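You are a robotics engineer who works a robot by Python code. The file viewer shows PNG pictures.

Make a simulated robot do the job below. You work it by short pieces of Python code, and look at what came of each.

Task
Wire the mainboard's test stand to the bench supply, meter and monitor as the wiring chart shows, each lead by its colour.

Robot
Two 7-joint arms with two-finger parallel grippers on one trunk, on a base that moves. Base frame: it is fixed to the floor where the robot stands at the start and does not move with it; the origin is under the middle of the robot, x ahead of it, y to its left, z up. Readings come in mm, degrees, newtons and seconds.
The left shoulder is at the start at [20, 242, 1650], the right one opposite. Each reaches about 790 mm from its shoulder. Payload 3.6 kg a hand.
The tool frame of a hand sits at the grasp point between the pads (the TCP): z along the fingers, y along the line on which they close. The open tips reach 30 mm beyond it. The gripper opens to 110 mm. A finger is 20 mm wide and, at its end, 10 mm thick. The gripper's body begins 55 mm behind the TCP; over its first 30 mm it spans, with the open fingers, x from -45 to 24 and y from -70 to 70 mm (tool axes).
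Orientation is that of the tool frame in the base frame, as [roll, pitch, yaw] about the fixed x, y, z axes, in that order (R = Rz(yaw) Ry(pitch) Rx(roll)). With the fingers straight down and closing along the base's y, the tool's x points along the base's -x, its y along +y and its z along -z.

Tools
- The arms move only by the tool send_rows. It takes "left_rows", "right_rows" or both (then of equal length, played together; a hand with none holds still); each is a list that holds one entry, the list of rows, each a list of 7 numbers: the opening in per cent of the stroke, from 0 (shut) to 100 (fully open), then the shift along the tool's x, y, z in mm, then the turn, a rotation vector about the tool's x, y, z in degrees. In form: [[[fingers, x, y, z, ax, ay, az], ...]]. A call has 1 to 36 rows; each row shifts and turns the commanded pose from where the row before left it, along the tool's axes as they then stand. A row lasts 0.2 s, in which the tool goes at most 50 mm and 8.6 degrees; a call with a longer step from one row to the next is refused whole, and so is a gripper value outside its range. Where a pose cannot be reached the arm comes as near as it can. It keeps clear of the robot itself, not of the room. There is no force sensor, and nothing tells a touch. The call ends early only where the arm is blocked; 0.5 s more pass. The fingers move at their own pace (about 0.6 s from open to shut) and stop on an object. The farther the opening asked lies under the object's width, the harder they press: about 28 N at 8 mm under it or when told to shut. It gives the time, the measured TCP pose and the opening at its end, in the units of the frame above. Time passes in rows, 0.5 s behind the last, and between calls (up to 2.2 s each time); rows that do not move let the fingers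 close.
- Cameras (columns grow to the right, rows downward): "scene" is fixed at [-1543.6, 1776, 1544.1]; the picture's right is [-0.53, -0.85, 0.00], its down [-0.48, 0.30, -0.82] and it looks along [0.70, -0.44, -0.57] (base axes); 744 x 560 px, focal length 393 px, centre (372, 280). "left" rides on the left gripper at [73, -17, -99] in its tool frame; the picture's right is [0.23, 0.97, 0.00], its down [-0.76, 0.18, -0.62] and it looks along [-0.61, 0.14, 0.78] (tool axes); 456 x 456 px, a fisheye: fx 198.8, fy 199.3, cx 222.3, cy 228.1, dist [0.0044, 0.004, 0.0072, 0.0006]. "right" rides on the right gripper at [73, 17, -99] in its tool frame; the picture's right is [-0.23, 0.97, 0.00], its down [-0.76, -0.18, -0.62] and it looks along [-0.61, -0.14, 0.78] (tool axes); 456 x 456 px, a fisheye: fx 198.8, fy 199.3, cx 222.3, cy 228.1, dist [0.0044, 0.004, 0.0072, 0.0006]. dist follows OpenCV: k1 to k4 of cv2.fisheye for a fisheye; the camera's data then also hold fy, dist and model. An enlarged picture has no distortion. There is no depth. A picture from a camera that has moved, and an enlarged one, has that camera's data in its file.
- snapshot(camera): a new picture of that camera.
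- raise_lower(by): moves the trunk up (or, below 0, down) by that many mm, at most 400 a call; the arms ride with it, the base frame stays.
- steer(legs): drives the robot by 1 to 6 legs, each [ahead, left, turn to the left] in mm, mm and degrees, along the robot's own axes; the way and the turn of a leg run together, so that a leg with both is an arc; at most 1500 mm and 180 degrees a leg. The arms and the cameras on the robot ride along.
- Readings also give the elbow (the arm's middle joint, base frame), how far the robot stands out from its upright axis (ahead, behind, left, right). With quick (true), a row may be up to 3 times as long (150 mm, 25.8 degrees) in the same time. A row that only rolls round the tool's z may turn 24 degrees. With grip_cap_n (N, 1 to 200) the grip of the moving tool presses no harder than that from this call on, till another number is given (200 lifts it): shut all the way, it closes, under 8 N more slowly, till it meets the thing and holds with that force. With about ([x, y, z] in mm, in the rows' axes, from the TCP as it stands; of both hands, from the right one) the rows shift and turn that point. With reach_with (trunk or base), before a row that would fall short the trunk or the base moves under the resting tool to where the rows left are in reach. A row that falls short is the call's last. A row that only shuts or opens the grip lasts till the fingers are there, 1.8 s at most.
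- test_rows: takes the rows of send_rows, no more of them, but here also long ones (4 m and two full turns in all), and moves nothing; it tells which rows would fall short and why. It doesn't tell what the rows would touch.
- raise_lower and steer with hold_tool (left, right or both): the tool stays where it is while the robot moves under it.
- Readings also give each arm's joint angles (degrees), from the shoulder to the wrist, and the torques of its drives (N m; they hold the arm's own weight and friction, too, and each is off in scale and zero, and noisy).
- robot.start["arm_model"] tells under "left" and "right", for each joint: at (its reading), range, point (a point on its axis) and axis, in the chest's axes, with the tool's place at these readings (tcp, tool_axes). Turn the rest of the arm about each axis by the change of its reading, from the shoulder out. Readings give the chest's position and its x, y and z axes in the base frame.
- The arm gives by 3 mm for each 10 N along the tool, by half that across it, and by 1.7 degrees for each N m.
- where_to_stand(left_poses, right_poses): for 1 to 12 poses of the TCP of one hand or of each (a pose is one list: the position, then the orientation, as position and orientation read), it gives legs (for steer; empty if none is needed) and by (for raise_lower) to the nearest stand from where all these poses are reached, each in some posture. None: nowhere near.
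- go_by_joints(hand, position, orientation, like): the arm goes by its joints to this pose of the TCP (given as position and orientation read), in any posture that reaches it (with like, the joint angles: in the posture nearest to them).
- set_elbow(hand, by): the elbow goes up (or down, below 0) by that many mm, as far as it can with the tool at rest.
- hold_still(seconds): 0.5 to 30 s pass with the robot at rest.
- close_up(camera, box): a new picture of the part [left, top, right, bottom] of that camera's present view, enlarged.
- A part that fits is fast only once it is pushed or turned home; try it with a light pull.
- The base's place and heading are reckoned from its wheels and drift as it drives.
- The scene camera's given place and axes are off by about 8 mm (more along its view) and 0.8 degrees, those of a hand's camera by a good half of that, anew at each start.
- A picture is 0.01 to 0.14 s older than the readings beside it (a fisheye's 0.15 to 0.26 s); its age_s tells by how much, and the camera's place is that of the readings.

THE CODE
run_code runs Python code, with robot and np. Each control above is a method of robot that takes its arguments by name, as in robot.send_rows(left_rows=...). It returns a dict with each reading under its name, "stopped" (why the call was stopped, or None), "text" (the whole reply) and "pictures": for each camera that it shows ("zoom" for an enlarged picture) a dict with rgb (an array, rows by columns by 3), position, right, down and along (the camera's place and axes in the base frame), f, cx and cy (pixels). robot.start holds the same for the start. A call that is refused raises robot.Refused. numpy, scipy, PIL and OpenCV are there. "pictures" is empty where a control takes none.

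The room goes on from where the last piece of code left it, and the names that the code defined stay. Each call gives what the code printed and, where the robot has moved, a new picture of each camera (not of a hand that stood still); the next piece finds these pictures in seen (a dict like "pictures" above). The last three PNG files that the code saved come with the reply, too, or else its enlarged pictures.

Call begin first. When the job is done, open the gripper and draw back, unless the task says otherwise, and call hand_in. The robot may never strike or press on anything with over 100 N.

Request:
begin()

```text
The code runs in /workdir/runs/start0.
time: 0.0
left_position: [318.6, 591.0, 1269.7]
left_orientation: [-179.9, -0.1, -180.0]
left_grip_width: 110.0
left_joint angles: [6.8, 37.4, 27.3, 80.3, 77.5, -131.2, 19.4]
left_joint torques: [6.11, 9.71, 1.82, 4.57, 0.05, -0.22, -0.11]
left_elbow: [73.0, 443.6, 1417.1]
right_position: [336.6, -86.6, 1175.7]
right_orientation: [-180.0, 0.0, 180.0]
right_grip_width: 109.8
right_joint angles: [6.1, -2.1, -26.5, 93.6, 44.5, -124.6, 70.4]
right_joint torques: [8.54, -3.68, -0.1, 5.07, -0.04, -0.07, -0.2]
right_elbow: [79.2, -217.5, 1341.9]
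trunk travel left (down, up): [-763.0, 0.0]
robot x, y, heading: [0.8, -0.3, -0.1]
stands out: [392.0, 270.0, 660.0, 300.0]
chest position: [0.8, 1.5, 1649.4]
chest axes: [[1.0, 0.0, 0.0008], [0.0, 1.0, -0.0002], [-0.0008, 0.0002, 1.0]]
at 0 s; pictures: scene, right, left
```

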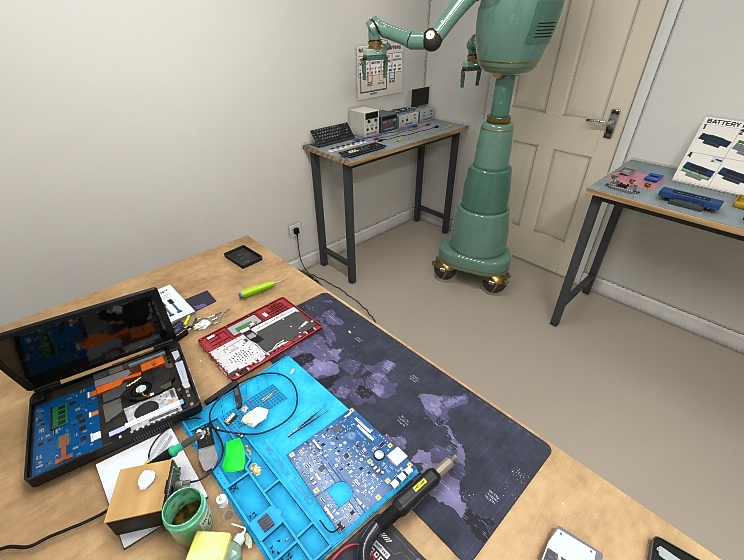

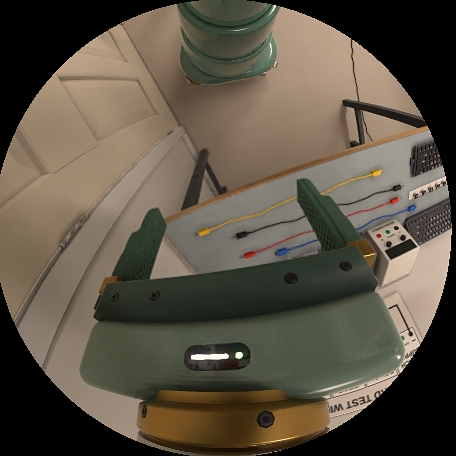

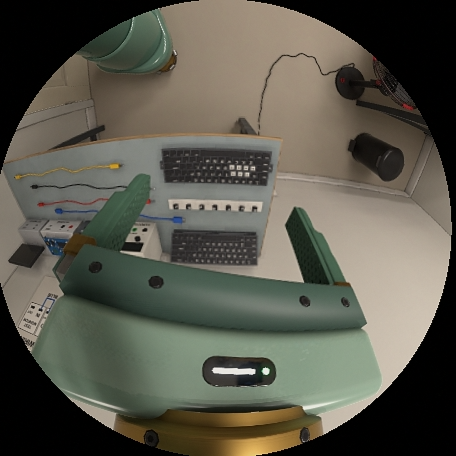

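```python
import json
print({k:(v if k not in('pictures','text') else None) for k,v in robot.start.items()})
for c,p in robot.start['pictures'].items():
    print(c,{k:v for k,v in p.items() if k!='rgb'})
r=robot.close_up(camera='scene',box=[300,30,480,165])
r=robot.close_up(camera='scene',box=[340,35,430,105])
r=robot.close_up(camera='scene',box=[340,85,450,165])
```

```text
{'stopped': None, 'text': None, 'time': 0.0, 'left_position': [318.6, 591.0, 1269.7], 'left_orientation': [-179.9, -0.1, -180.0], 'left_grip_width': 110.0, 'left_joint angles': [6.8, 37.4, 27.3, 80.3, 77.5, -131.2, 19.4], 'left_joint torques': [6.11, 9.71, 1.82, 4.57, 0.05, -0.22, -0.11], 'left_elbow': [73.0, 443.6, 1417.1], 'right_position': [336.6, -86.6, 1175.7], 'right_orientation': [-180.0, 0.0, 180.0], 'right_grip_width': 109.8, 'right_joint angles': [6.1, -2.1, -26.5, 93.6, 44.5, -124.6, 70.4], 'right_joint torques': [8.54, -3.68, -0.1, 5.07, -0.04, -0.07, -0.2], 'right_elbow': [79.2, -217.5, 1341.9], 'trunk travel left (down, up)': [-763.0, 0.0], 'robot x, y, heading': [0.8, -0.3, -0.1], 'stands out': [392.0, 270.0, 660.0, 300.0], 'chest position': [0.8, 1.5, 1649.4], 'chest axes': [[1.0, 0.0, 0.0008], [0.0, 1.0, -0.0002], [-0.0008, 0.0002, 1.0]], 'pictures': None, 'arm_model': {'left': {'at': [6.75, 37.35, 27.28, 80.3, 77.53, -131.2, 19.43], 'range': [[-66.0, 170.0], [-23.0, 147.0], [-147.0, 147.0], [2.0, 144.0], [-164.0, 164.0], [-164.0, 164.0], [-172.0, 172.0]], 'point': [[19.6, 173.3, 0.3], [19.6, 241.4, 0.3], [28.4, 298.2, -73.6], [73.6, 441.3, -234.8], [150.8, 499.5, -237.0], [317.9, 589.8, -189.5], [317.8, 589.8, -244.5]], 'axis': [[0.0, -1.0, -0.0002], [0.993, 0.0, 0.1178], [-0.0936, -0.6069, 0.7892], [0.5187, -0.7064, -0.4817], [-0.8535, -0.4613, -0.2425], [-0.2868, -0.8167, 0.5007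], [0.0014, 0.0001, 1.0]], 'slides': [False, False, False, False, False, False, False], 'tcp': [317.6, 589.8, -379.6], 'tool_axes': [[-1.0, -0.0006, 0.0014], [-0.0006, 1.0, -0.0001], [-0.0014, -0.0001, -1.0]]}, 'right': {'at': [6.09, -2.14, -26.55, 93.65, 44.47, -124.61, 70.39], 'range': [[-66.0, 170.0], [-23.0, 147.0], [-147.0, 147.0], [2.0, 144.0], [-164.0, 164.0], [-164.0, 164.0], [-172.0, 172.0]], 'point': [[19.6, -174.0, 0.2], [19.6, -242.1, 0.2], [29.6, -238.5, -92.8], [78.7, -217.3, -306.5], [164.4, -174.5, -319.1], [336.6, -87.7, -284.9], [336.6, -87.7, -339.9]], 'axis': [[0.0, -1.0, -0.0002], [-0.9943, 0.0, -0.1064], [0.1063, 0.0375, -0.9936], [0.4479, -0.894, 0.0142], [0.8792, 0.4433, 0.1749], [0.8152, -0.2907, -0.501], [-0.001, 0.0, -1.0]], 'slides': [False, False, False, False, False, False, False], 'tcp': [336.4, -87.7, -474.9], 'tool_axes': [[-1.0, 0.0001, 0.001], [0.0001, 1.0, 0.0], [-0.001, 0.0, -1.0]]}}}
scene {'position': array([-1543.6,  1776. ,  1544.1]), 'right': array([-0.5306, -0.8476,  0.    ]), 'down': array([-0.4805,  0.3007, -0.8238]), 'along': array([ 0.6983, -0.4371, -0.5668]), 'f': 393.1, 'cx': 372.0, 'cy': 280.0, 'age_s': 0.021}
right {'position': array([ 263.6,  -70.3, 1272.5]), 'right': array([ 2.271e-01,  9.738e-01, -9.000e-04]), 'down': array([ 0.7619, -0.1771,  0.623 ]), 'along': array([ 0.6066, -0.1421, -0.7822]), 'f': 198.8, 'cx': 222.3, 'cy': 228.1, 'fy': 199.3, 'dist': array([0.0044, 0.004 , 0.0072, 0.0006]), 'model': 'fisheye', 'age_s': 0.18}
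left {'position': array([ 244.7,  574.3, 1368.4]), 'right': array([-0.2284,  0.9736, -0.002 ]), 'down': array([0.7619, 0.1801, 0.6222]), 'along': array([ 0.6061,  0.1406, -0.7829]), 'f': 198.8, 'cx': 222.3, 'cy': 228.1, 'fy': 199.3, 'dist': array([0.0044, 0.004 , 0.0072, 0.0006]), 'model': 'fisheye', 'age_s': 0.182}
at 0 s; pictures: 002_zoom.png, 003_zoom.png, 004_zoom.png
```

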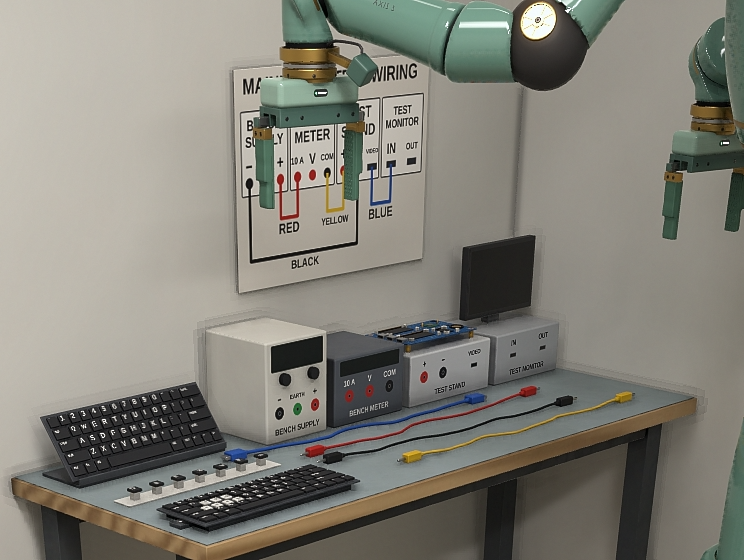

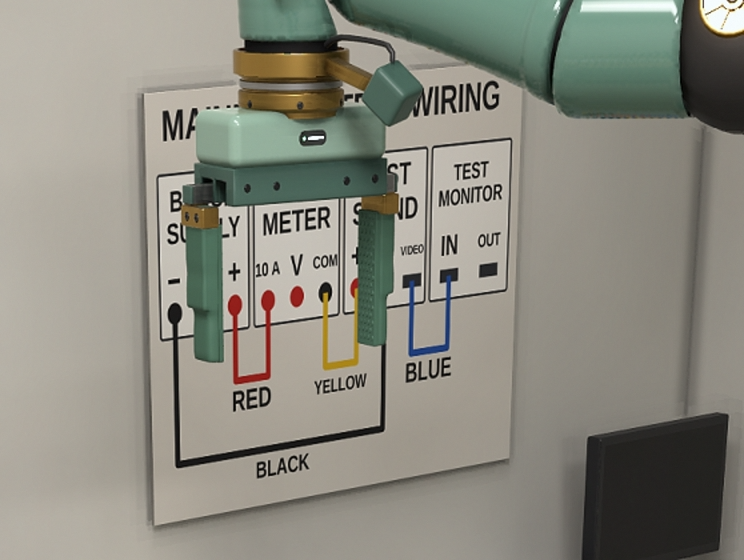

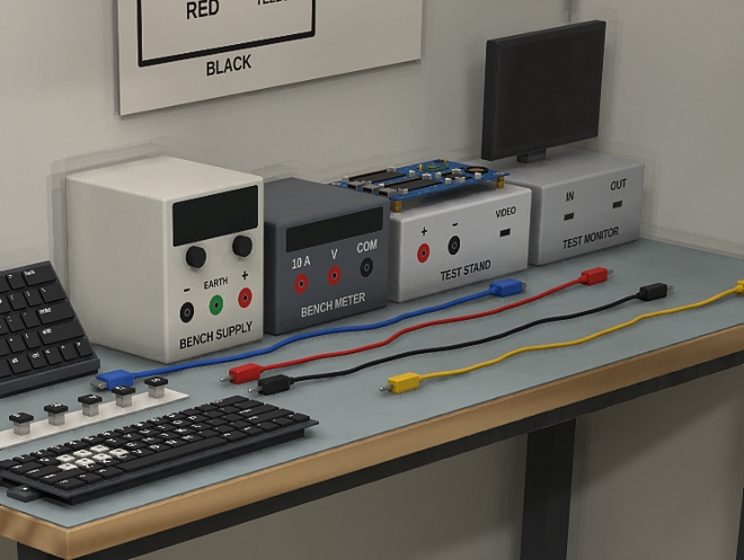

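```python
import numpy as np, cv2
from scipy.spatial.transform import Rotation as Rot
from PIL import Image
np.set_printoptions(precision=1,suppress=True)
def Rm(o): return Rot.from_euler('xyz',o,degrees=True).as_matrix()
def eul(R): return Rot.from_matrix(R).as_euler('xyz',degrees=True)
def ray(p,u,v):
    if p.get('model')=='fisheye':
        K=np.array([[p['f'],0,p['cx']],[0,p['fy'],p['cy']],[0,0,1.]])
        x=(u-p['cx'])/p['f']; y=(v-p['cy'])/p['fy']; td=np.hypot(x,y); k=p['dist']; t=td
        for i in range(20):
            f=t*(1+k[0]*t**2+k[1]*t**4+k[2]*t**6+k[3]*t**8)-td
            df=1+3*k[0]*t**2+5*k[1]*t**4+7*k[2]*t**6+9*k[3]*t**8
            t-=f/df
        s=np.sin(t)/max(td,1e-9); d=np.array([x*s,y*s,np.cos(t)])
    else:
        d=np.array([(u-p['cx'])/p['f'],(v-p['cy'])/p.get('fy',p['f']),1.])
    d=d[0]*np.array(p['right'])+d[1]*np.array(p['down'])+d[2]*np.array(p['along'])
    return np.array(p['position'],float), d/np.linalg.norm(d)
def proj(p,X):
    q=np.array(X,float)-p['position']; c=np.array([q@p['right'],q@p['down'],q@p['along']])
    if p.get('model')=='fisheye':
        r=np.hypot(c[0],c[1]); t=np.arctan2(r,c[2]); k=p['dist']
        td=t*(1+k[0]*t**2+k[1]*t**4+k[2]*t**6+k[3]*t**8)
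        return np.array([p['cx']+p['f']*td*c[0]/max(r,1e-9),p['cy']+p['fy']*td*c[1]/max(r,1e-9)])
    return np.array([p['cx']+p['f']*c[0]/c[2],p['cy']+p.get('fy',p['f'])*c[1]/c[2]])
def tri(rays):
    A=np.zeros((3,3));b=np.zeros(3)
    for o,d in rays:
        M=np.eye(3)-np.outer(d,d);A+=M;b+=M@o
    X=np.linalg.solve(A,b)
    return X,[round(float(np.linalg.norm(np.cross(X-o,d))),1) for o,d in rays]
def onplane(p,u,v,ax,val):
    o,d=ray(p,u,v); return o+d*(val-o[ax])/d[ax]
P0=robot.start['pictures']
zr=robot.close_up(camera='right',box=[180,140,420,290])['pictures']['zoom']
zl=robot.close_up(camera='left',box=[0,130,280,280])['pictures']['zoom']
print({k:v for k,v in zr.items() if k!='rgb'}, zr['rgb'].shape)
print(tri([ray(P0['right'],377,173),ray(P0['left'],115,166)]))
print(tri([ray(P0['right'],204,232),ray(P0['left'],19,177)]))
print(tri([ray(P0['right'],412,208),ray(P0['left'],178,219)]))
```

```text
{'position': array([ 263.6,  -70.3, 1272.5]), 'right': array([ 0.2,  1. , -0. ]), 'down': array([ 0.8, -0.2,  0.6]), 'along': array([ 0.6, -0.1, -0.8]), 'f': 242.2, 'cx': 55.8, 'cy': 257.6, 'age_s': 0.18} (456, 456, 3)
(array([492. , 303.4, 855.1]), [4.2, 4.2])
(array([ 587.7, -198.6,  847.4]), [5.9, 5.9])
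(array([646.3, 517.4, 852.4]), [4.5, 4.5])
at 0 s; pictures: 005_zoom.png, 006_zoom.png
```

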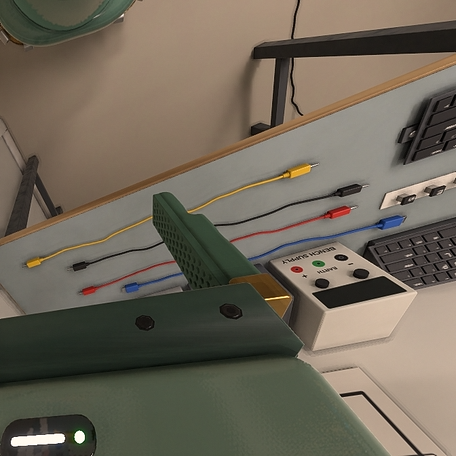

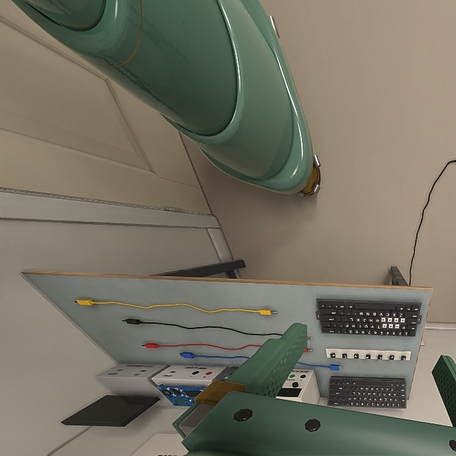

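```python
def projN(p,X):
    q=X-p['position']; c=np.stack([q@p['right'],q@p['down'],q@p['along']],-1)
    if p.get('model')=='fisheye':
        r=np.hypot(c[...,0],c[...,1]); t=np.arctan2(r,c[...,2]); k=p['dist']
        td=t*(1+k[0]*t**2+k[1]*t**4+k[2]*t**6+k[3]*t**8)
        return p['cx']+p['f']*td*c[...,0]/np.maximum(r,1e-9),p['cy']+p['fy']*td*c[...,1]/np.maximum(r,1e-9)
    return p['cx']+p['f']*c[...,0]/c[...,2],p['cy']+p.get('fy',p['f'])*c[...,1]/c[...,2]
def ortho(p,z,xr,yr,s=1.0,grid=100):
    xs=np.arange(xr[1],xr[0],-1/s); ys=np.arange(yr[1],yr[0],-1/s)
    X=np.stack([*np.meshgrid(xs,ys,indexing='ij'),np.full((len(xs),len(ys)),z)],-1)
    u,v=projN(p,X); im=cv2.remap(np.ascontiguousarray(p['rgb']),u.astype('f4'),v.astype('f4'),cv2.INTER_CUBIC)
    if grid:
        for x in range(int(np.ceil(xr[0]/grid)*grid),int(xr[1]),grid):
            r=int((xr[1]-x)*s); cv2.line(im,(0,r),(12,r),(255,255,0),1); cv2.putText(im,str(x),(14,r+4),0,0.4,(255,255,0),1)
        for y in range(int(np.ceil(yr[0]/grid)*grid),int(yr[1]),grid):
            c=int((yr[1]-y)*s); cv2.line(im,(c,0),(c,12),(255,255,0),1); cv2.putText(im,str(y),(c-12,24),0,0.4,(255,255,0),1)
    return im
def save(im,n): Image.fromarray(im).save(n)
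a=ortho(P0['left'],848,(300,1000),(-500,900),0.7); b=ortho(P0['right'],848,(300,1000),(-500,900),0.7)
save(np.vstack([a,b]),'o.png')
```

```text
at 0 s; pictures: o.png
```

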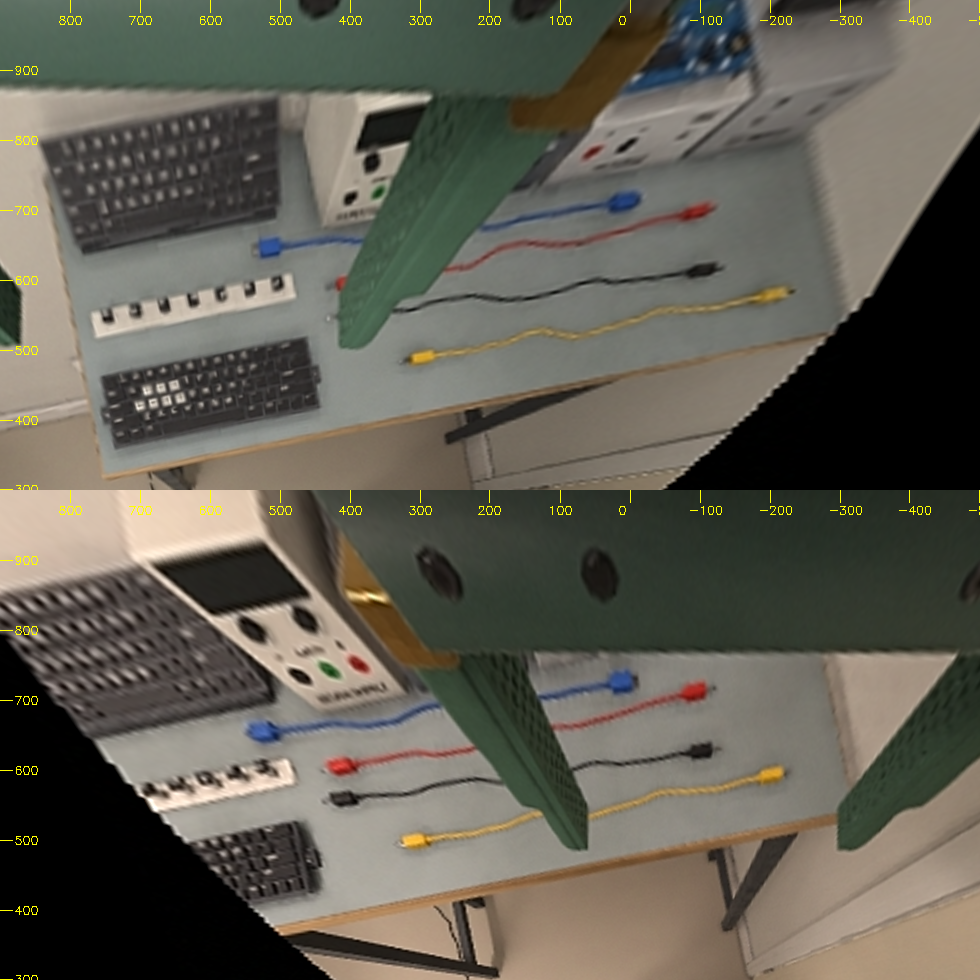

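```python
z=robot.close_up(camera='scene',box=[290,0,690,300])['pictures']['zoom']
S=P0['scene']
for nm,uv in dict(c1=(303,146),c2=(350,160),c3=(468,126)).items(): print(nm,onplane(S,*uv,2,845))
for zz in (0,200,400,600,800,1000,1200,1400,1650): print(zz,proj(S,[0,0,zz]),proj(z,[0,0,zz]), proj(z,np.array([0,0,zz])+100*S['right']))
```

```text
c1 [791.5 820.6 845. ]
c2 [395.6 708.6 845. ]
c3 [ 624.6 -406.3  845. ]
0 [470.8 279.5] [336.4 519.8] [363.1 519.8]
200 [475.1 254.7] [344.3 473.7] [372.3 473.7]
400 [479.8 227.7] [353.  423.4] [382.2 423.4]
600 [484.9 198.1] [362.5 368.4] [393.1 368.4]
800 [490.5 165.5] [373.  307.9] [405.1 307.9]
1000 [496.8 129.6] [384.5 241. ] [418.4 241. ]
1200 [503.7  89.7] [397.4 166.7] [433.1 166.7]
1400 [511.4  45.1] [411.7  83.8] [449.5  83.8]
1650 [522.4 -18.6] [432.2 -34.7] [473.  -34.7]
at 0 s; pictures: 007_zoom.png
```

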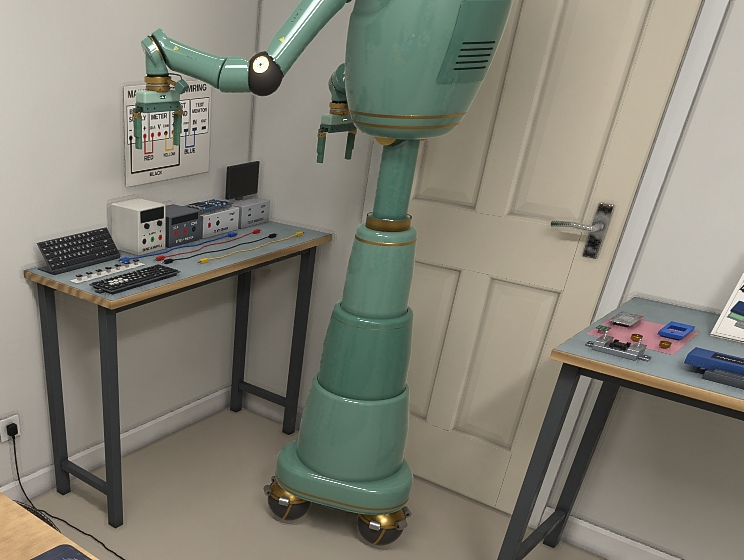

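```python
a=ortho(P0['scene'],0,(-800,1200),(-1100,900),0.25,grid=200); b=ortho(P0['right'],0,(-800,1200),(-1100,900),0.25,grid=200)
save(np.hstack([a,b]),'o.png')
```

```text
at 0 s; pictures: o.png
```

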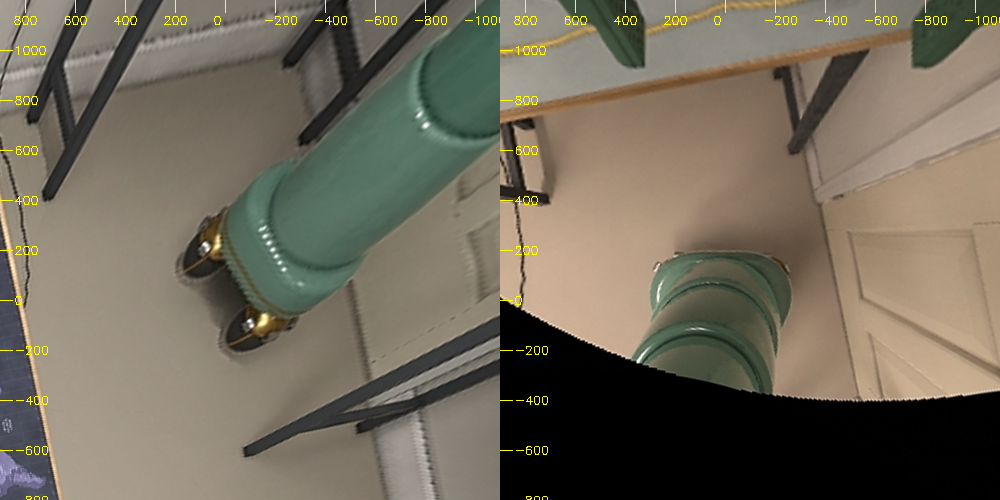

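```python
ST={}
def upd(r):
    ST.update({k:v for k,v in r.items() if k not in('pictures','text')}); return r
upd(robot.start)
r=upd(robot.steer(legs=[[0,0,10.9],[170,90,0]])); print(r['text'])
```

```text
time: 3.4
left_position: [345.7, 760.4, 1268.5]
left_orientation: [-179.9, -0.1, -169.1]
left_grip_width: 110.0
left_joint angles: [6.8, 37.3, 27.2, 80.2, 77.5, -131.1, 19.4]
left_joint torques: [6.11, 9.29, 2.27, 4.19, 0.02, -0.25, -0.12]
left_elbow: [135.8, 568.4, 1414.8]
right_position: [492.5, 99.0, 1175.3]
right_orientation: [-179.8, 0.0, -169.1]
right_grip_width: 109.8
right_joint angles: [6.1, -2.2, -26.5, 93.7, 44.5, -124.7, 70.4]
right_joint torques: [8.32, -3.41, -0.07, 5.06, -0.04, -0.16, -0.24]
right_elbow: [264.4, -75.3, 1342.8]
trunk travel left (down, up): [-763.0, 0.0]
robot x, y, heading: [148.4, 119.8, 11.1]
stands out: [393.0, 311.0, 661.0, 300.0]
chest position: [144.9, 120.5, 1649.0]
chest axes: [[0.9818, 0.1899, 0.0003], [-0.1899, 0.9818, -0.0006], [-0.0004, 0.0005, 1.0]]
at 3 s; pictures: scene, right, left
```

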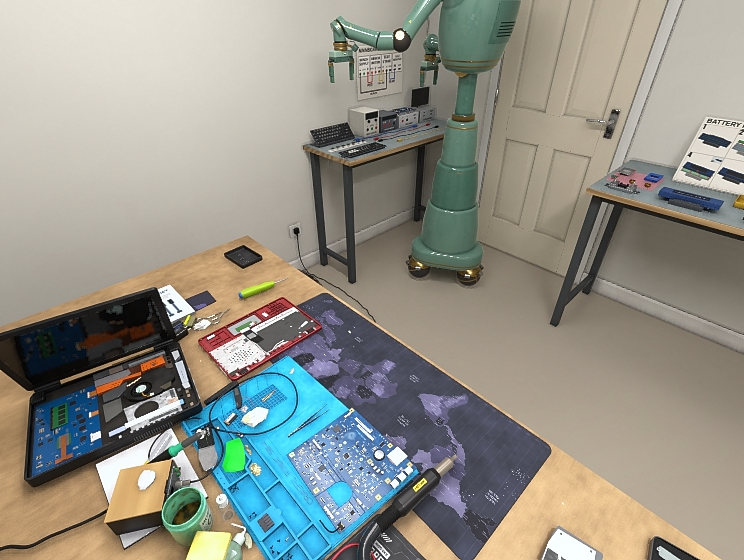

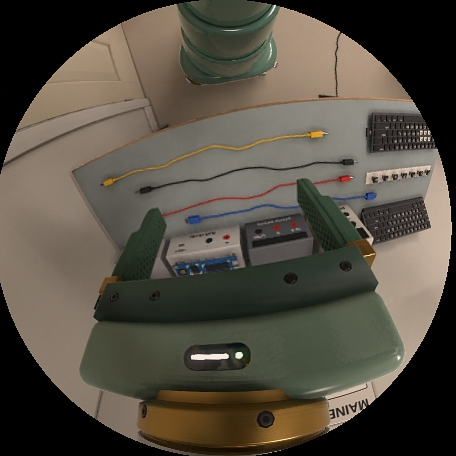

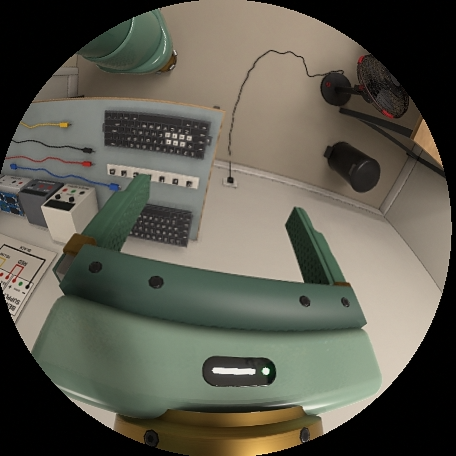

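```python
P1=dict(seen)
z=robot.close_up(camera='scene',box=[340,40,424,103])
z=robot.close_up(camera='scene',box=[345,100,440,150])
z=robot.close_up(camera='right',box=[90,100,390,290])
```

```text
at 3 s; pictures: 010_zoom.png, 011_zoom.png, 012_zoom.png
```

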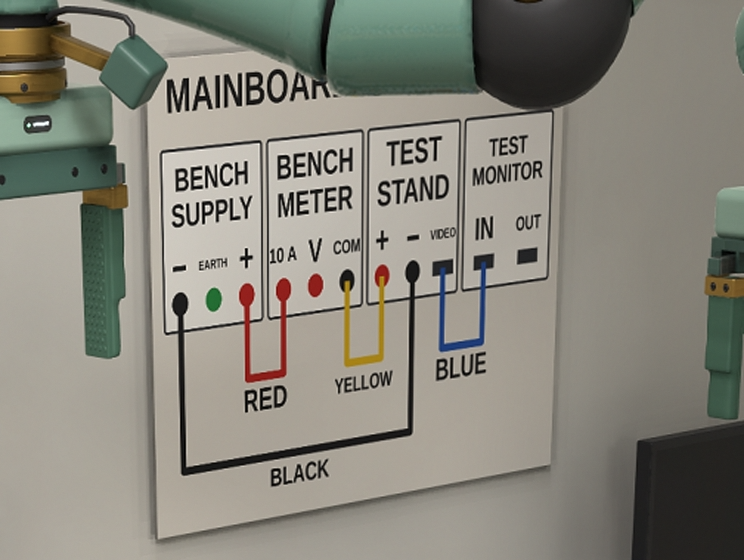

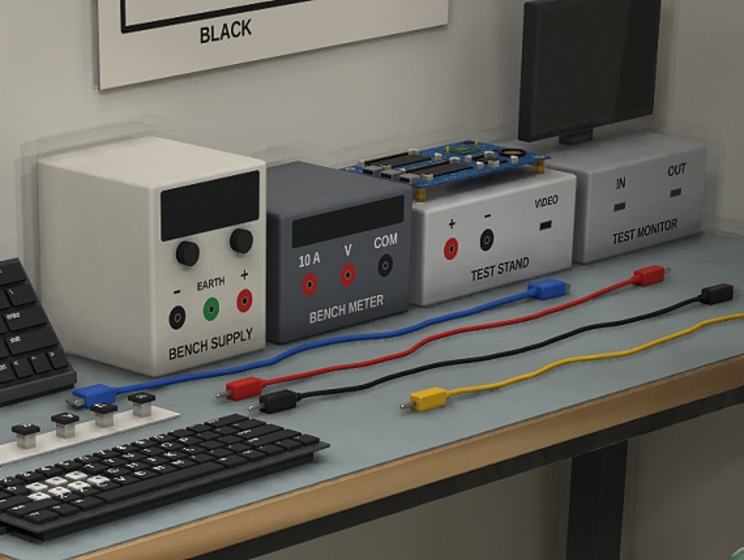

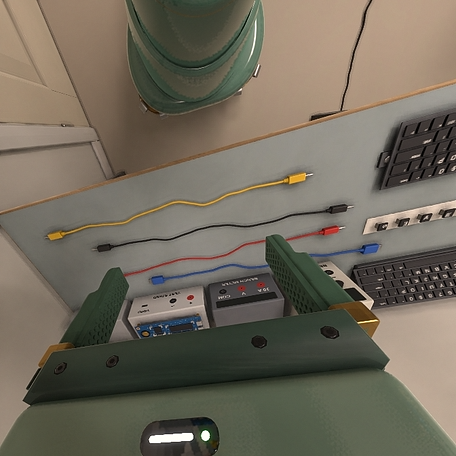

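```python
TH=10.9
RW=Rot.from_euler('z',TH,degrees=True).as_matrix()   # W->base
def toW(p): return RW.T@np.asarray(p,float)
def toB(p): return RW@np.asarray(p,float)
def camW(p):
    q=dict(p)
    for k in('position','right','down','along'): q[k]=toW(p[k])
    return q
def pose(h): return toW(ST[h+'_position']), RW.T@Rm(ST[h+'_orientation'])
def RZ(a): return Rot.from_euler('z',a,degrees=True).as_matrix()
def RY(a): return Rot.from_euler('y',a,degrees=True).as_matrix()
def RX(a): return Rot.from_euler('x',a,degrees=True).as_matrix()
RD=np.diag([-1.,1,-1])
def ori(yaw,tilt,roll=0): # fingers lean forward (along yaw) by tilt; camera behind
    return RZ(yaw)@RX(roll)@RY(-tilt)@RD
AM=robot.start['arm_model']
def fk(h,q):
    m=AM[h]; R=np.eye(3); t=np.zeros(3); pts=[]
    for i in range(7):
        a=np.array(m['axis'][i]);a/=np.linalg.norm(a); p=np.array(m['point'][i])
        pts.append(R@p+t)
        Ri=Rot.from_rotvec(a*np.radians(q[i]-m['at'][i])).as_matrix()
        t=R@(p-Ri@p)+t; R=R@Ri
    return R@np.array(m['tcp'])+t, R@np.array(m['tool_axes']).T, pts
def chest():
    return toW(ST['chest position']), RW.T@np.array(ST['chest axes']).T
def fkW(h,q,ch=None):
    c,C=ch or chest(); p,R,pts=fk(h,q); return C@p+c, C@R, [C@x+c for x in pts]
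for h in('left','right'):
    p,R,pts=fkW(h,ST[h+'_joint angles']); print(p,pose(h)[0],pts[3],toW(ST[h+'_elbow']))
from scipy.optimize import least_squares
def ik(h,p,R,q0,ch=None,w=0.02):
    rg=np.array(AM[h]['range']); q0=np.clip(q0,rg[:,0]+1,rg[:,1]-1)
    def f(q):
        a,B,_=fkW(h,q,ch); return np.r_[a-p,200*Rot.from_matrix(B@R.T).as_rotvec(),w*(q-q0)]
    s=least_squares(f,q0,bounds=(rg[:,0],rg[:,1]),max_nfev=60); return s.x,np.linalg.norm(s.fun[:6])
print(ori(0,30))
ch=(np.array([165,91,1300.]),np.eye(3))
for h,vs,ps in (('left',(275,195,130,50,-40),((590,380,90),(520,290,90),(520,-220,-90))),('right',(130,50,-40,-80,-160,-260),((690,-130,-90),(535,-305,-90),(540,210,90)))):
    q0=np.array(ST[h+'_joint angles'])
    for v in vs:
        q,e=ik(h,np.array([715,v,915]),ori(0,30),q0,ch); print(h,v,q,round(e,1),fkW(h,q,ch)[2][3])
    for u,v,yw in ps:
        q,e=ik(h,np.array([u,v,875]),ori(yw,30),q0,ch); print(h,'pick',u,v,yw,q,round(e,1),fkW(h,q,ch)[2][3])
```

```text
[ 482.7  680.2 1268.5] [ 483.3  681.3 1268.5] [ 238.6  531.9 1413.8] [ 240.8  532.5 1414.8]
[ 501.9    3.4 1174.7] [ 502.3    4.1 1175.3] [ 244.1 -126.2 1342.7] [ 245.4 -123.9 1342.8]
[[-0.9  0.   0.5]
 [ 0.   1.   0. ]
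 [-0.5  0.  -0.9]]
left 275 [ 24.9   2.2 -13.4  81.9  28.1 -91.3  40.4] 0.0 [ 341.8  337.4 1029.4]
left 195 [ 27.6  -4.5 -20.5  76.6  21.7 -90.7  48.5] 0.0 [ 352.6  297.9 1038.1]
left 130 [ 31.1 -10.4 -25.7  68.7  16.8 -88.7  54.7] 0.0 [ 364.6  263.6 1053.3]
left 50 [ 38.1 -19.  -30.8  52.5  11.3 -83.   62.2] 0.0 [ 383.4  216.7 1087.7]
left -40 [ 62.5 -23.  -89.4  28.6  56.4 -65.7  84.6] 15.1 [ 429.4  183.7 1173.4]
left pick 590 380 90 [  16.8   -8.1    0.9   84.3    4.3 -123.6  127.4] 0.0 [ 301.8  288.7 1013.1]
left pick 520 290 90 [   4.   -18.8   -7.    95.6   -3.1 -128.4  134.3] 0.0 [ 234.2  228.7 1008.9]
left pick 520 -220 -90 [ 50.1 -23.  -89.9  46.1  74.4 -48.6  -8. ] 44.7 [ 396.2  183.7 1123.4]
right 130 [ 41.4 -14.3 -41.7  52.9  21.4 -84.2  68.8] 0.0 [ 397.9  -55.3 1091.7]
right 50 [ 34.8  -4.  -36.5  68.9  26.1 -89.6  63.1] 0.0 [ 381.1 -112.1 1059.3]
right -40 [ 30.1   5.7 -29.6  78.9  32.1 -90.9  55.4] 0.0 [ 362.9 -167.8 1043.1]
right -80 [ 28.5   9.6 -26.3  81.4  34.9 -90.4  51.5] 0.0 [ 355.3 -190.4 1040.4]
right -160 [ 26.1  16.7 -19.4  83.   40.8 -88.2  42.8] 0.0 [ 342.1 -231.5 1041.6]
right -260 [ 25.1  24.2 -11.   79.1  48.2 -83.8  29.8] 0.0 [ 332.2 -274.  1052.6]
right pick 690 -130 -90 [  43.    -5.5  -18.5   42.6   18.1 -115.2  145. ] 0.0 [ 415.9 -111.9 1092.6]
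right pick 535 -305 -90 [   7.     3.7    7.1   97.3   15.5 -123.3  119.6] 0.0 [ 251.2 -174.7  994.9]
right pick 540 210 90 [ 23.4  -9.8 -41.6  73.9  58.  -92.2 -20.6] 0.0 [ 325.3  -78.9 1029.7]
at 3 s; pictures: none, as the robot has not moved
```

```python
GR={'left':100,'right':100}
def plan(h,targets,step=40,astep=7.5,grip=None,start=None):
    p,R=start or pose(h); rows=[]; g=GR[h] if grip is None else grip
    for (p1,R1) in targets:
        p1=np.array(p1,float); R1=R if R1 is None else R1
        rv=Rot.from_matrix(R.T@R1).as_rotvec()
        n=max(1,int(np.ceil(np.linalg.norm(p1-p)/step-1e-6)),int(np.ceil(np.degrees(np.linalg.norm(rv))/astep-1e-6)))
        dp=(p1-p)/n; dR=Rot.from_rotvec(rv/n).as_matrix()
        for i in range(n):
            rows.append([float(g),*map(float,R.T@dp),*map(float,np.degrees(rv/n))]); R=R@dR; p=p+dp
    return rows
def show(h):
    p,R=pose(h); z=R[:,2]; y=R[:,1]
    print(h,'p',p,'yaw %.1f tilt %.1f roll %.1f'%(np.degrees(np.arctan2(-y[0],y[1])),np.degrees(np.arctan2(-R[2,0],-R[2,2])),np.degrees(np.arcsin(y[2]))),'w',ST[h+'_grip_width'],'elb',toW(ST[h+'_elbow']),'q',np.array(ST[h+'_joint angles']))
def send(h,rows,**k):
    for i in range(0,len(rows),36):
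        r=upd(robot.send_rows(**{h+'_rows':[rows[i:i+36]]},**k))
        if r['stopped']: print('STOPPED',r['stopped']); break
    GR[h]=rows[-1][0]
    return r
def move(h,targets,step=40,astep=7.5,grip=None,quiet=False,**k):
    if isinstance(targets,tuple): targets=[targets]
    r=send(h,plan(h,targets,step,astep,grip),**k)
    if not quiet: show(h)
    return r
def test(h,targets,**k):
    if isinstance(targets,tuple): targets=[targets]
    return robot.test_rows(**{h+'_rows':[plan(h,targets,step=200,astep=30)]})['text']
r=move('left',([480,380,1200],ori(0,15)))
print(r['text'])
r=move('right',([480,-60,1200],ori(0,15)))
r=upd(robot.raise_lower(by=-100)); print(r['stopped']); show('left');show('right')
r=upd(robot.raise_lower(by=-230,hold_tool='both')); print(r['text']); show('left');show('right')
```

```text
left p [ 481.7  379.4 1200.5] yaw 0.1 tilt 14.9 roll 0.1 w 110.0 elb [ 144.3  376.  1341.4] q [ -12.6    7.7    3.5  116.8   43.2 -108.8   35.4]
time: 5.6
left_position: [401.3, 463.6, 1200.5]
left_orientation: [179.9, 14.9, -169.0]
left_grip_width: 110.0
left_joint angles: [-12.6, 7.7, 3.5, 116.8, 43.2, -108.8, 35.4]
left_joint torques: [3.31, 0.1, 0.46, 5.27, 0.12, -0.03, -0.18]
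left_elbow: [70.6, 396.5, 1341.4]
right_position: [492.0, 98.6, 1175.4]
right_orientation: [-179.9, 0.1, -169.1]
right_grip_width: 109.8
right_joint angles: [6.1, -2.2, -26.5, 93.7, 44.5, -124.8, 70.4]
right_joint torques: [8.64, -3.07, -0.02, 5.1, -0.04, -0.11, -0.22]
right_elbow: [264.4, -75.3, 1342.8]
left joints allow a turn about the tool's z of: [250.0, -30.0]
trunk travel left (down, up): [-763.0, 0.0]
robot x, y, heading: [148.3, 119.7, 11.1]
stands out: [392.0, 311.0, 358.0, 300.0]
chest position: [144.5, 120.4, 1648.4]
chest axes: [[0.9818, 0.1899, 0.0007], [-0.1899, 0.9818, -0.0004], [-0.0008, 0.0003, 1.0]]
right p [ 480.1  -62.3 1198.6] yaw 0.0 tilt 15.1 roll 0.1 w 109.8 elb [ 185.3 -204.6 1340.4] q [  -5.2   12.4  -27.5  114.5   37.2 -110.9   66. ]
None
left p [ 480.1  379.5 1101.6] yaw 0.1 tilt 14.9 roll 0.0 w 110.0 elb [ 141.   365.  1242.4] q [ -12.6    5.7    5.   116.8   42.2 -108.7   33.1]
right p [ 481.5  -59.9 1100.5] yaw -0.1 tilt 15.1 roll 0.1 w 109.8 elb [ 187.3 -206.  1241. ] q [  -4.8   12.7  -28.   114.7   37.5 -111.2   66.7]
time: 10.4
left_position: [399.7, 463.6, 1101.6]
left_orientation: [179.9, 15.0, -169.0]
left_grip_width: 110.0
left_joint angles: [-6.8, -1.4, 10.7, 129.6, 54.7, -137.1, 42.3]
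left_joint torques: [3.23, -0.77, -1.19, 4.24, -0.07, 0.06, -0.18]
left_elbow: [110.5, 356.9, 1158.0]
left hand out of reach, approached as far as the arm can: row 1
right_position: [483.7, 32.5, 1100.3]
right_orientation: [179.9, 15.1, -169.1]
right_grip_width: 109.8
right_joint angles: [-4.3, 2.8, -21.0, 127.4, 47.9, -137.9, 71.8]
right_joint torques: [5.78, -0.97, -0.25, 4.73, -0.17, 0.06, -0.26]
right_elbow: [216.6, -117.6, 1156.3]
trunk travel left (down, up): [-581.0, 182.0]
robot x, y, heading: [148.3, 119.7, 11.1]
stands out: [344.0, 311.0, 359.0, 310.0]
chest position: [148.4, 120.1, 1469.4]
chest axes: [[0.9818, 0.1899, -0.0093], [-0.1899, 0.9818, 0.0], [0.0092, 0.0018, 1.0]]
left p [ 480.2  379.7 1101.6] yaw 0.1 tilt 15.0 roll 0.1 w 110.0 elb [ 176.   329.6 1158. ] q [  -6.8   -1.4   10.7  129.6   54.7 -137.1   42.3]
right p [ 481.1  -59.6 1100.3] yaw 0.0 tilt 15.1 roll 0.1 w 109.8 elb [ 190.5 -156.4 1156.3] q [  -4.3    2.8  -21.   127.4   47.9 -137.9   71.8]
at 10 s; pictures: scene, right, left
```

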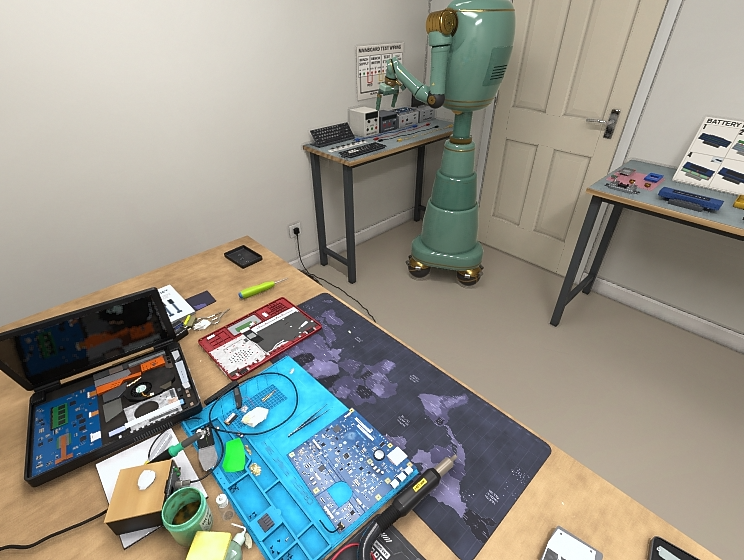

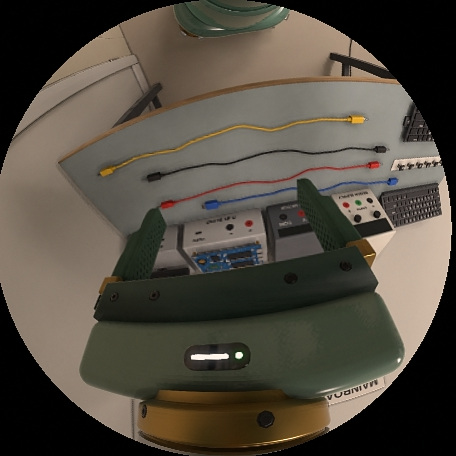

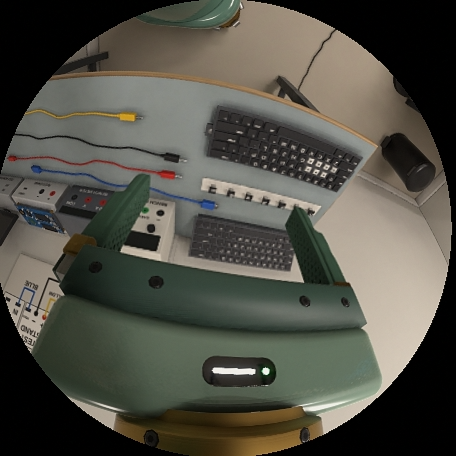

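```python
P2=dict(seen)
r=move('left',([590,230,1150],ori(0,35)))
r=move('right',([590,-150,1150],ori(0,35)))
r=upd(robot.raise_lower(by=-150)); print(r['stopped']); show('left');show('right'); print(ST['chest position'])
```

```text
left p [ 590.2  230.2 1149.4] yaw 0.1 tilt 35.2 roll -0.2 w 110.0 elb [ 240.9  303.8 1159.8] q [   5.1   -4.1  -17.7  120.1   24.  -111.6   49.6]
right p [ 591.4 -151.  1148.2] yaw 0.1 tilt 34.8 roll 0.2 w 109.8 elb [ 242.6 -248.7 1175.1] q [   5.5   19.3  -12.2  123.4   45.3 -109.    55.6]
None
left p [588.4 231.1 999.4] yaw 0.1 tilt 35.3 roll -0.2 w 110.0 elb [ 239.2  298.5 1006.7] q [   4.8   -4.2  -18.3  123.8   23.5 -112.7   49.8]
right p [ 588.8 -151.7  998.6] yaw -0.0 tilt 34.8 roll 0.2 w 109.8 elb [ 238.8 -210.5 1010.1] q [   3.9   11.6   -6.6  126.9   42.4 -111.5   48.7]
[163.0, 123.9, 1317.9]
at 16 s; pictures: scene, right, left
```

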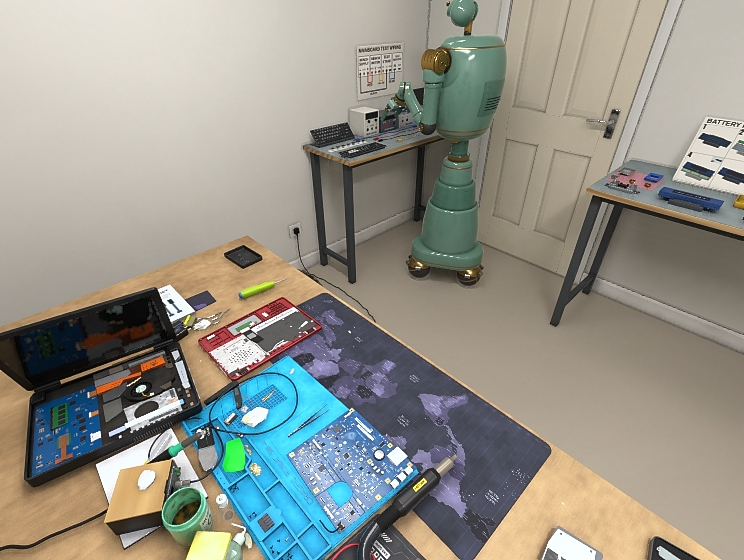

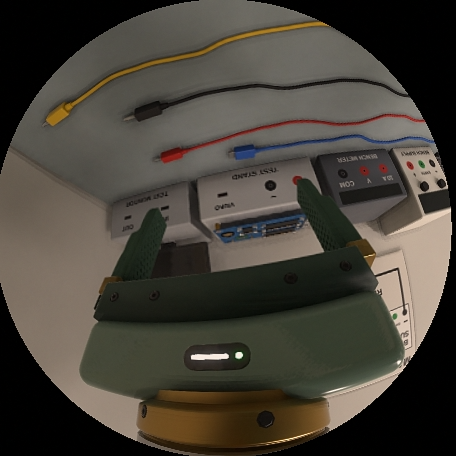

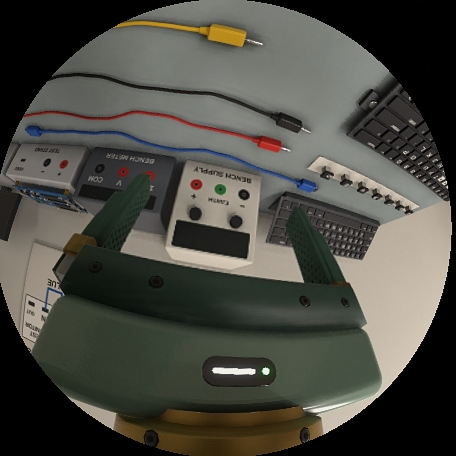

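```python
P3=dict(seen)
def zoomuv(h,u,v,half):
    W=456 if h!='scene' else 744; H=456 if h!='scene' else 560
    u=min(max(u,half),W-half); v=min(max(v,half),H-half)
    z=robot.close_up(camera=h,box=[int(round(u-half)),int(round(v-half)),int(round(u+half)),int(round(v+half))])['pictures']['zoom']
    z=camW(z)
    if h!='scene': z['tool']=pose(h); z['hand']=h
    return z
def flip(im): return np.ascontiguousarray(im[::-1,::-1])
zs=[zoomuv('left',232,37,40),zoomuv('left',307,186,38),zoomuv('left',220,195,45),zoomuv('right',240,153,38),zoomuv('right',235,195,45),zoomuv('right',145,215,40)]
save(np.vstack([np.hstack([flip(z['rgb']) for z in zs[:3]]),np.hstack([flip(z['rgb']) for z in zs[3:]])]),'o.png')
print({k:v for k,v in zs[0].items() if k!='rgb'})
```

```text
{'position': array([ 472.1,  212.9, 1036.9]), 'right': array([-0.2,  1. , -0.1]), 'down': array([0.3, 0.2, 0.9]), 'along': array([ 0.9,  0.1, -0.3]), 'f': 106.3, 'cx': 227.8, 'cy': 227.8, 'age_s': 0.162, 'tool': (array([588.4, 231.1, 999.4]), array([[-0.8, -0. ,  0.6],
       [-0. ,  1. , -0. ],
       [-0.6, -0. , -0.8]])), 'hand': 'left'}
at 16 s; pictures: o.png
```

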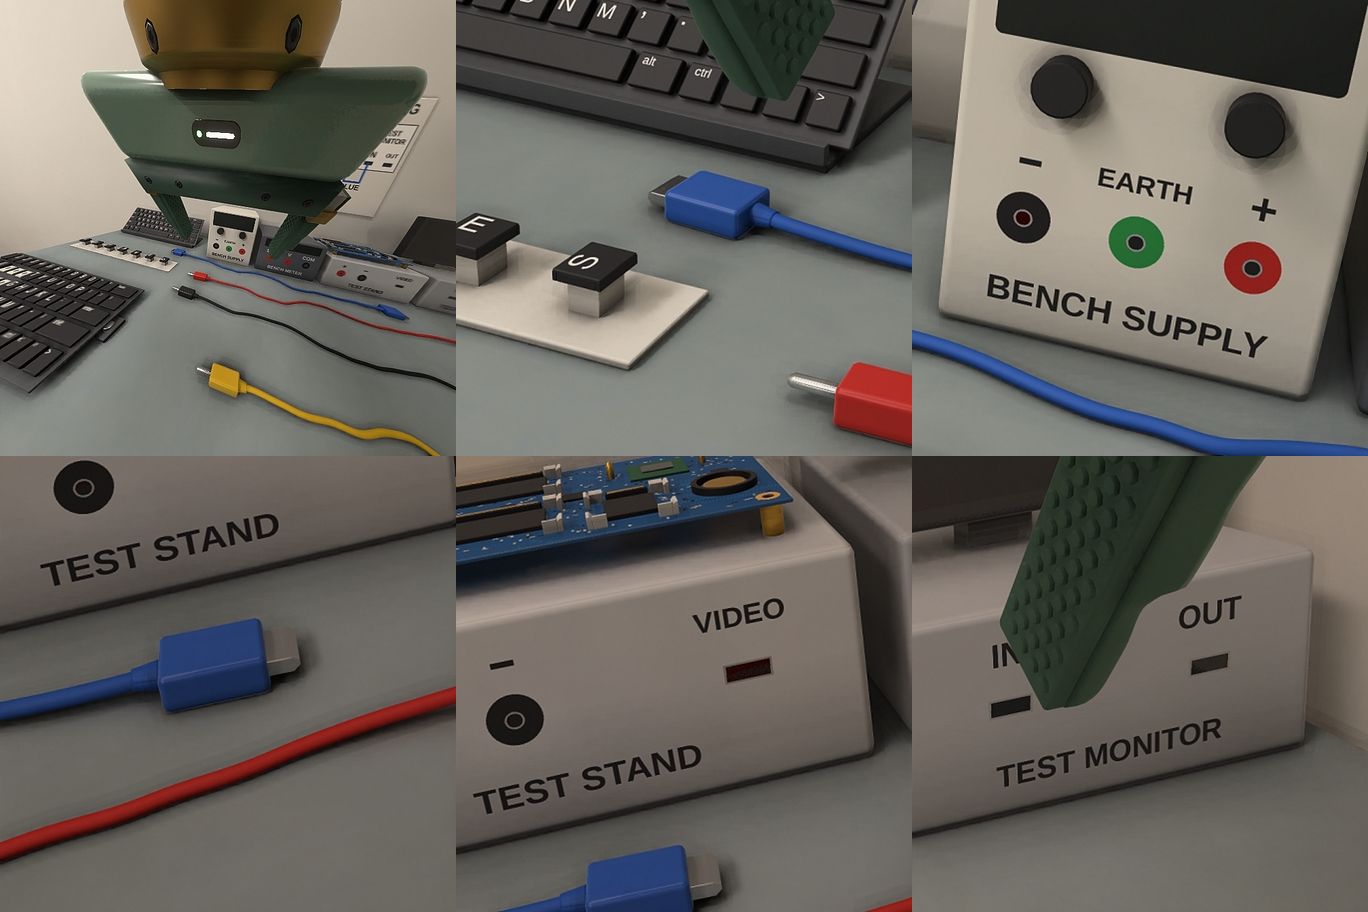

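```python
L=camW(P3['left']);Rr=camW(P3['right'])
for n,a,b in (('s+',(196,185),(409,165)),('se',(220,189),(421,165)),('COM',(100,168),(343,174)),('V',(123,172),(364,171)),('t+',(64,163),(297,180)),('t-',(48,161),(271,185)),('blueR',(34,131),(244,152))):
    print(n,tri([ray(L,*a),ray(Rr,*b)]))
def panel(p,U,vr,zr,s=2.0,grid=50):
    vs=np.arange(vr[1],vr[0],-1/s); zs_=np.arange(zr[1],zr[0],-1/s)
    Zg,Vg=np.meshgrid(zs_,vs,indexing='ij')
    X=np.stack([np.full(Zg.shape,U),Vg,Zg],-1)
    u,v=projN(p,X); im=cv2.remap(np.ascontiguousarray(p['rgb']),u.astype('f4'),v.astype('f4'),cv2.INTER_CUBIC)
    if grid:
        for x in range(int(np.ceil(zr[0]/grid)*grid),int(zr[1]),grid):
            r=int((zr[1]-x)*s); cv2.line(im,(0,r),(12,r),(255,255,0),1); cv2.putText(im,str(x),(14,r+4),0,0.4,(255,255,0),1)
        for y in range(int(np.ceil(vr[0]/grid)*grid),int(vr[1]),grid):
            c=int((vr[1]-y)*s); cv2.line(im,(c,0),(c,12),(255,255,0),1); cv2.putText(im,str(y),(c-12,24),0,0.4,(255,255,0),1)
    return im
save(np.vstack([panel(L,752,(-400,400),(820,1020),1.6),panel(Rr,752,(-400,400),(820,1020),1.6)]),'p.png')
save(np.vstack([ortho(L,852,(440,800),(-400,450),1.5,50),ortho(Rr,852,(440,800),(-400,450),1.5,50)]),'o.png')
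```

```text
s+ (array([751.7, 204. , 892.6]), [1.9, 1.9])
se (array([750.9, 242.1, 893.6]), [3.7, 3.7])
COM (array([749.8,  36.6, 893.4]), [4.1, 4.1])
V (array([750. ,  81.5, 893.9]), [3.2, 3.2])
t+ (array([750.9, -47.1, 891.2]), [4.1, 4.1])
t- (array([750.6, -90.4, 891.3]), [5.0, 5.0])
blueR (array([ 705.8, -122.3,  853.9]), [3.9, 3.9])
at 16 s; pictures: p.png, o.png
```

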